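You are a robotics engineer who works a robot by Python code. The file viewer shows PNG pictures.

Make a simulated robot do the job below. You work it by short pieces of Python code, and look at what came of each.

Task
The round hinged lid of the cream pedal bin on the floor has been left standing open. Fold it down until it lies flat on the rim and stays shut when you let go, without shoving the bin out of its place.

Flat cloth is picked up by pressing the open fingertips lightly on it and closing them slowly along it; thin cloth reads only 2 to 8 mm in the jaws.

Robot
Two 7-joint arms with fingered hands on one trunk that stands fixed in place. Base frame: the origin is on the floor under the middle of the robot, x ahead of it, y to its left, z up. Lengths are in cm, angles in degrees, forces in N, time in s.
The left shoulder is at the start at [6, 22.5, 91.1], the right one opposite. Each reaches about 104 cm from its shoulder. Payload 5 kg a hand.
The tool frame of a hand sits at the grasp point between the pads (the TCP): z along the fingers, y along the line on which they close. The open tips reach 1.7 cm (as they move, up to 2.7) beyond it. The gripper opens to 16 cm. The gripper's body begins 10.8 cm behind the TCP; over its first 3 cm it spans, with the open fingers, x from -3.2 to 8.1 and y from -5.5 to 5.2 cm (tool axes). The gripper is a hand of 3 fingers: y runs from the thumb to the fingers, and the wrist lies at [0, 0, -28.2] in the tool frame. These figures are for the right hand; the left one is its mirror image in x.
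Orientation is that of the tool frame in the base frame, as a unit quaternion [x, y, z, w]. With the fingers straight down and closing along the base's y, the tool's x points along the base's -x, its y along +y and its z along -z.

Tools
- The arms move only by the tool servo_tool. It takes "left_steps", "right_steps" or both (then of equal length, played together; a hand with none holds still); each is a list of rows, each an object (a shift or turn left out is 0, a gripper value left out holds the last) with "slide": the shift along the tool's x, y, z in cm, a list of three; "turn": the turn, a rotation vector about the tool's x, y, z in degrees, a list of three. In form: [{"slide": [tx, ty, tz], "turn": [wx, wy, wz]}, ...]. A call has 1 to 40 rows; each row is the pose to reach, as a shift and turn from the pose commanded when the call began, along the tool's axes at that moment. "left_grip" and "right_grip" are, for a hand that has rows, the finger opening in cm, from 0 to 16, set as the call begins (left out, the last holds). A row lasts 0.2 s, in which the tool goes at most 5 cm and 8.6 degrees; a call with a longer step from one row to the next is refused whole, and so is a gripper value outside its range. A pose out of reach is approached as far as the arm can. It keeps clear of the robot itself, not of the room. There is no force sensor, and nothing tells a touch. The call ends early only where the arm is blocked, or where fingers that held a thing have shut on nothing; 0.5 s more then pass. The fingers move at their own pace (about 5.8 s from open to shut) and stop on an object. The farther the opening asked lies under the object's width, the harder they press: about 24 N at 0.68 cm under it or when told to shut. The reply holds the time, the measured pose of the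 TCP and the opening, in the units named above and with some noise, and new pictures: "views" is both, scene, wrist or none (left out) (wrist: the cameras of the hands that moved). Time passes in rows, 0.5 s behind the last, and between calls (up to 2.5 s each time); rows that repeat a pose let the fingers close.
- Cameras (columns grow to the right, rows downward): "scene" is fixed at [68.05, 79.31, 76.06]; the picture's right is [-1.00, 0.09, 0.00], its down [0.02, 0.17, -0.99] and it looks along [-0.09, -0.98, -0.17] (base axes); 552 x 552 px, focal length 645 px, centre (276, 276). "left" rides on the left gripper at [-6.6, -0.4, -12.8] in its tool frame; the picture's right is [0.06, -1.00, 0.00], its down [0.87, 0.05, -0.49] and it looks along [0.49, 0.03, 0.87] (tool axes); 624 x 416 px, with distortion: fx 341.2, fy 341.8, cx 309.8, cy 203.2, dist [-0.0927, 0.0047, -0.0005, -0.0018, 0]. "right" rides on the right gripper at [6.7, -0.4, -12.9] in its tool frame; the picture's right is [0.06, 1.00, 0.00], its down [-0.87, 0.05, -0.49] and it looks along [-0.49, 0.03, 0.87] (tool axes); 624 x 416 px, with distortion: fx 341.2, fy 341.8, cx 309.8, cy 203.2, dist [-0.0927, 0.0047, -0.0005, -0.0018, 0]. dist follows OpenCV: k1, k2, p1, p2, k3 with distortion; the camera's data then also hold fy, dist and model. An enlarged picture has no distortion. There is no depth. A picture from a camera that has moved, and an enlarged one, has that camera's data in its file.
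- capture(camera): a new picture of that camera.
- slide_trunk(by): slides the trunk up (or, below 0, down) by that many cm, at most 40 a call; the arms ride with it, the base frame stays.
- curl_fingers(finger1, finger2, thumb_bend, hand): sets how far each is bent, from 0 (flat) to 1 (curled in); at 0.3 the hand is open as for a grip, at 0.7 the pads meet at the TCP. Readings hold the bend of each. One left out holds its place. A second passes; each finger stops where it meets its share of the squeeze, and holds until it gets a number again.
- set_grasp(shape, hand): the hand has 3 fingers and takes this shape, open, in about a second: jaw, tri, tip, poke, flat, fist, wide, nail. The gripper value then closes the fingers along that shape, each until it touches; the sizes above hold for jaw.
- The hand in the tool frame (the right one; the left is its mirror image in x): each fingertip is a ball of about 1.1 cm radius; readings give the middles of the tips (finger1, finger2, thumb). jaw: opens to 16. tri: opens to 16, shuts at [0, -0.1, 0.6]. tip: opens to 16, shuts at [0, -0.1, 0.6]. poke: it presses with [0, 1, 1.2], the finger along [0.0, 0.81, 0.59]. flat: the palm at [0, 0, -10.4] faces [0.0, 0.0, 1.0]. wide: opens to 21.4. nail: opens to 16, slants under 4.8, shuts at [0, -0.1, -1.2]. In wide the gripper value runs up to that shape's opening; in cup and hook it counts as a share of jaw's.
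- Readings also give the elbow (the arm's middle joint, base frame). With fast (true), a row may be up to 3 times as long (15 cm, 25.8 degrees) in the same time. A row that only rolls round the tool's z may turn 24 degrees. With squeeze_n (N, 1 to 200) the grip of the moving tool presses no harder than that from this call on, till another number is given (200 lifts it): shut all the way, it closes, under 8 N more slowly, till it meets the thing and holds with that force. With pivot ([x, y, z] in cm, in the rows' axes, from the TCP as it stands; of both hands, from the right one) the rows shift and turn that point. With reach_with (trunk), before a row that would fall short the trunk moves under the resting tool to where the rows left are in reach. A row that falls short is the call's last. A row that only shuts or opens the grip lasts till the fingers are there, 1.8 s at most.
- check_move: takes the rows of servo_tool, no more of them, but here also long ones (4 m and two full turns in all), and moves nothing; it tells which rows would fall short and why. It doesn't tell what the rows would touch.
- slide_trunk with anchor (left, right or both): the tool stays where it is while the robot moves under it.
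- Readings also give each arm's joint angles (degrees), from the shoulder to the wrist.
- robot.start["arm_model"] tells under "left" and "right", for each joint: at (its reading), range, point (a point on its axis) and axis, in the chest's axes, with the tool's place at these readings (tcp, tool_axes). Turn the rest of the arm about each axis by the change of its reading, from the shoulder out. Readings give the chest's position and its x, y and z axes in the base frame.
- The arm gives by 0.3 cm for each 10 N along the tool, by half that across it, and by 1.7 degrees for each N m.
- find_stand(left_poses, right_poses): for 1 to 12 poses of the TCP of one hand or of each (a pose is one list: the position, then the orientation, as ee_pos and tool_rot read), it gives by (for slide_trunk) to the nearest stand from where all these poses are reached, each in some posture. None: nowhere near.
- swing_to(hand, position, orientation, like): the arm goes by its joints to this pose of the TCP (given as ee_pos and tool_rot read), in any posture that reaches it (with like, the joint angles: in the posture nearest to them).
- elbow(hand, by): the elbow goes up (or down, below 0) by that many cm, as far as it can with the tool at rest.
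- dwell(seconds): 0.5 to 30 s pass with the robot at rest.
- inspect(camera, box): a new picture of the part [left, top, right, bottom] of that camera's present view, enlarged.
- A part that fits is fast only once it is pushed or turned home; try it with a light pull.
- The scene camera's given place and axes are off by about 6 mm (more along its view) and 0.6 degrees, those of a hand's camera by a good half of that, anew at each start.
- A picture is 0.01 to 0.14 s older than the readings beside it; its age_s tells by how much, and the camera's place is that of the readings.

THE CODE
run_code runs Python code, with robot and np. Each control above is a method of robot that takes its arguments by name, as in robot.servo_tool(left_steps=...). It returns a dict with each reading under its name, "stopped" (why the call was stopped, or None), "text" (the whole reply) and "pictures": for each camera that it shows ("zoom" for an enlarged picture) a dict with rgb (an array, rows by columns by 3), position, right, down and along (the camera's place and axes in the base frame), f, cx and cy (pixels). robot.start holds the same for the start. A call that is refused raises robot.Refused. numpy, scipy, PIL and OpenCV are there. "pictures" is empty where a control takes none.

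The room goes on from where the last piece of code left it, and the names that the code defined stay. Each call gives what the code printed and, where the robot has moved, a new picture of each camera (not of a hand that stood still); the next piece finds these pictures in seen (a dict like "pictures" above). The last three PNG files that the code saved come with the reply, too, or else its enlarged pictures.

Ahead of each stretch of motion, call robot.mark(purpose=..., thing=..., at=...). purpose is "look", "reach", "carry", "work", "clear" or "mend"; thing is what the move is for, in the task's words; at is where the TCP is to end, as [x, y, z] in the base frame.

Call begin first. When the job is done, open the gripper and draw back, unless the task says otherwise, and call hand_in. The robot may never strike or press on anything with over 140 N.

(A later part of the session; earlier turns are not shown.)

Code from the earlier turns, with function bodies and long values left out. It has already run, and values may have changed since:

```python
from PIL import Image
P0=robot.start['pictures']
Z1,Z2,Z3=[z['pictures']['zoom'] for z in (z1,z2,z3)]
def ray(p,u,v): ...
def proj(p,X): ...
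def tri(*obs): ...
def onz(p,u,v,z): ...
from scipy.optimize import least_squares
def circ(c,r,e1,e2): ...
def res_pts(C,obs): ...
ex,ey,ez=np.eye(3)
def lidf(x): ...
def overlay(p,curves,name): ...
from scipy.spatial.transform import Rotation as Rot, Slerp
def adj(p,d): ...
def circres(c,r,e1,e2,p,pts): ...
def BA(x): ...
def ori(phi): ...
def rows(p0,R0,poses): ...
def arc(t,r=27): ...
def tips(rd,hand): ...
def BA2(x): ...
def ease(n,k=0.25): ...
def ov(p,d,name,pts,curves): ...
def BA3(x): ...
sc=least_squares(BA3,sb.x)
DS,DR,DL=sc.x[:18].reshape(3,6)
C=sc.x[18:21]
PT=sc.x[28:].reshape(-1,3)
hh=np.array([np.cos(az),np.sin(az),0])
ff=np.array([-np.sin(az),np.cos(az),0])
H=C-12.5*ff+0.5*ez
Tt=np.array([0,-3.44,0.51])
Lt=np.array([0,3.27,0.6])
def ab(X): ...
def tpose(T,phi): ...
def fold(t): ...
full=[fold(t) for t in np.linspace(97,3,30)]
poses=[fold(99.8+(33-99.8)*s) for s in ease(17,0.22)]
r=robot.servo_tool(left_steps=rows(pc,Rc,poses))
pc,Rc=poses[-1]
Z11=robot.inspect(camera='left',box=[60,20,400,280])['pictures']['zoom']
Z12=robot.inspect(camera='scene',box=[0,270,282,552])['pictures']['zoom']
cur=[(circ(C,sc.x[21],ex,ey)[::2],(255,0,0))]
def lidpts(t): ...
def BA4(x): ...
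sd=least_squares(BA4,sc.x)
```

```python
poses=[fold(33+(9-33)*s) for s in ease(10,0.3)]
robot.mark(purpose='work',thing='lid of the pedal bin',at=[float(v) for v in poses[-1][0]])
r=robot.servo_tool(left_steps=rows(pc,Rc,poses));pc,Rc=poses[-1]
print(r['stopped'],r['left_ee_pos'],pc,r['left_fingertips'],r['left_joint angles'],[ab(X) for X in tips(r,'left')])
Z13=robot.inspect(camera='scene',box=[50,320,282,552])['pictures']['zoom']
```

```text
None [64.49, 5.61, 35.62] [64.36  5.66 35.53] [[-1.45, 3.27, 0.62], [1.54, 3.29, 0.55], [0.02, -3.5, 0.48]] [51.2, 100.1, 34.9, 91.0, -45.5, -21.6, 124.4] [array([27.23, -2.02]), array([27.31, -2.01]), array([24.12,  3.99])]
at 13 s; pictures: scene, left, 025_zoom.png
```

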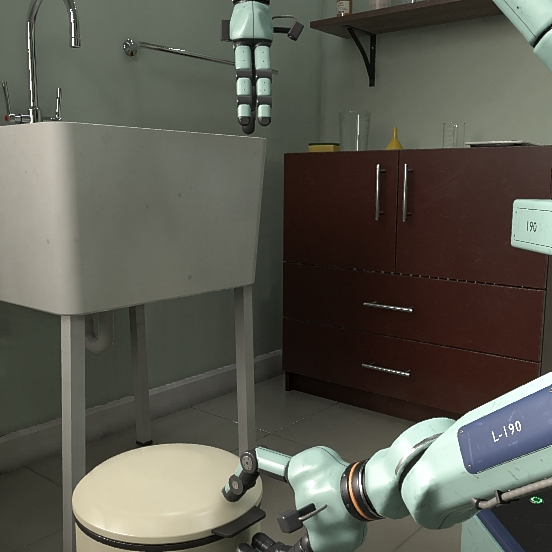

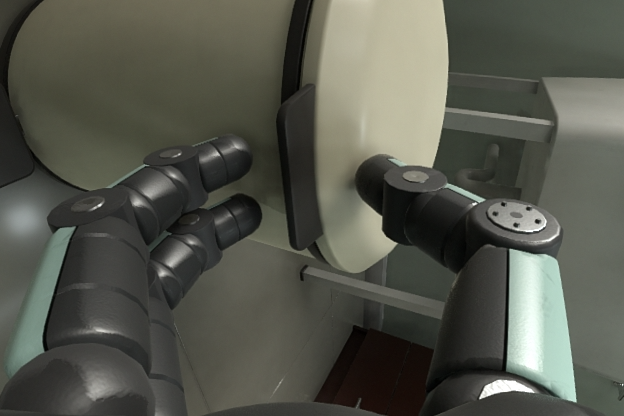

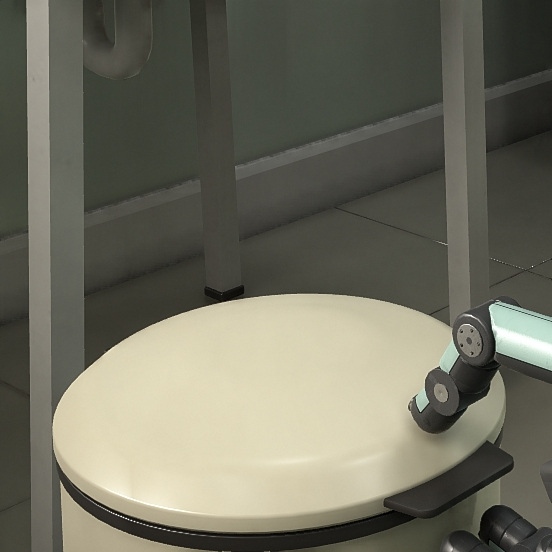

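```python
Z14=robot.inspect(camera='scene',box=[65,452,165,552])['pictures']['zoom']
Z15=robot.inspect(camera='scene',box=[150,442,270,552])['pictures']['zoom']
Z16=robot.inspect(camera='left',box=[220,0,400,120])['pictures']['zoom']
```

```text
at 13 s; pictures: 027_zoom.png, 028_zoom.png, 029_zoom.png
```

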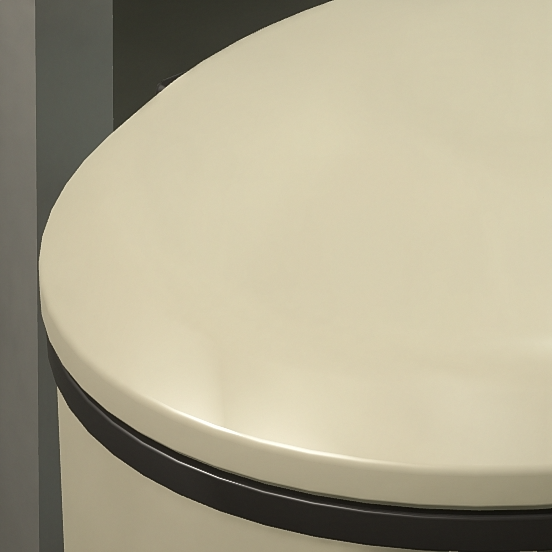

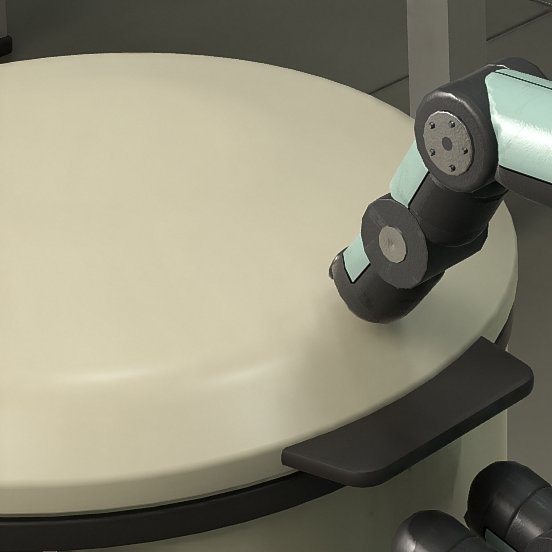

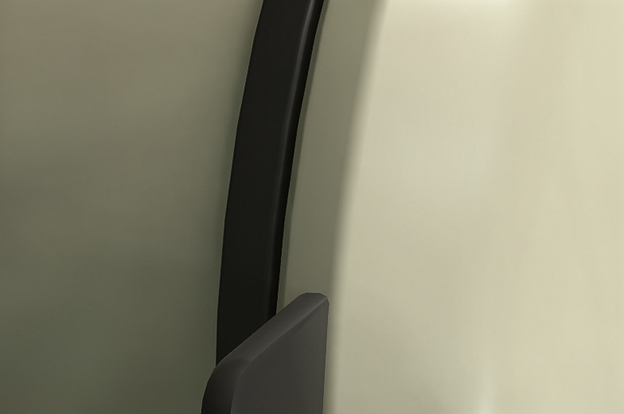

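```python
p1=pc+8*ff;p2=pc+10*ff+13*ez
poses=[((1-s)**2*pc+2*s*(1-s)*p1+s*s*p2,Rc) for s in ease(11,0.3)]
rw=rows(pc,Rc,poses)
ck=robot.check_move(left_steps=rw)['text'];print(ck)
if 'every row' in ck:
    robot.mark(purpose='clear',thing='lid of the pedal bin',at=[float(v) for v in p2])
    r=robot.servo_tool(left_steps=rw,left_grip=16);pc,Rc=poses[-1]
    print(r['stopped'],r['left_ee_pos'],r['left_opening'])
    Z17=robot.inspect(camera='scene',box=[0,270,282,552])['pictures']['zoom']
    Image.fromarray(np.concatenate([Z17['rgb'],(Z17['rgb']*0.5+Z1['rgb']*0.5).astype(np.uint8)],1)).save('o1.png')
```

```text
every row is in reach
left fingertips at the last pose, as now bent (base frame): [[57.5, 14.4, 45.4], [55.4, 12.3, 45.4], [58.7, 11.2, 51.4]]
None [57.31, 12.63, 48.33] 15.97
at 16 s; pictures: scene, left, o1.png
```

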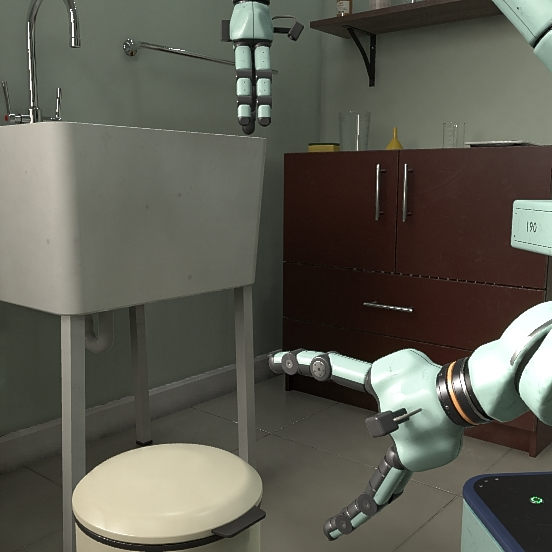

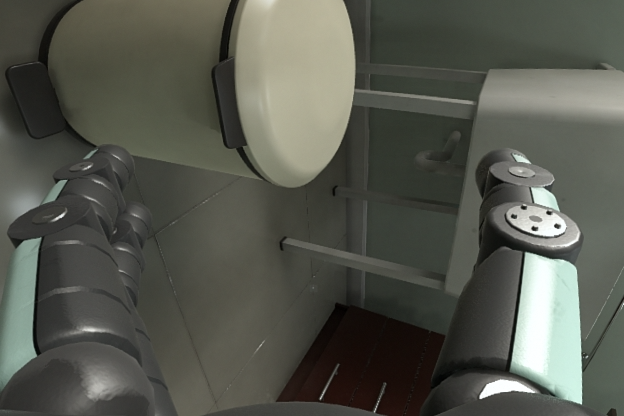

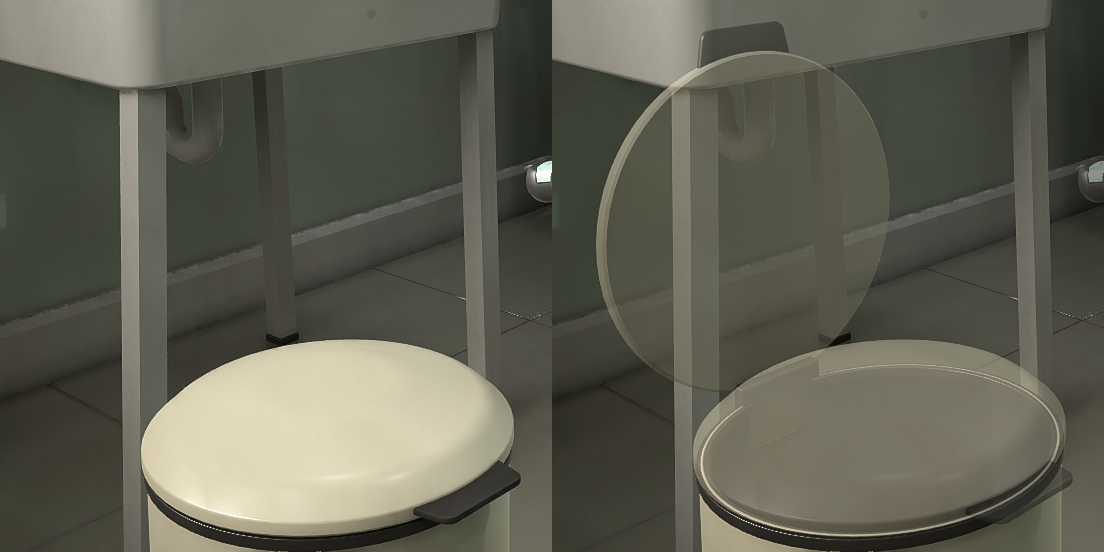

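Request:
hand_in()

```text
Handed in.
```

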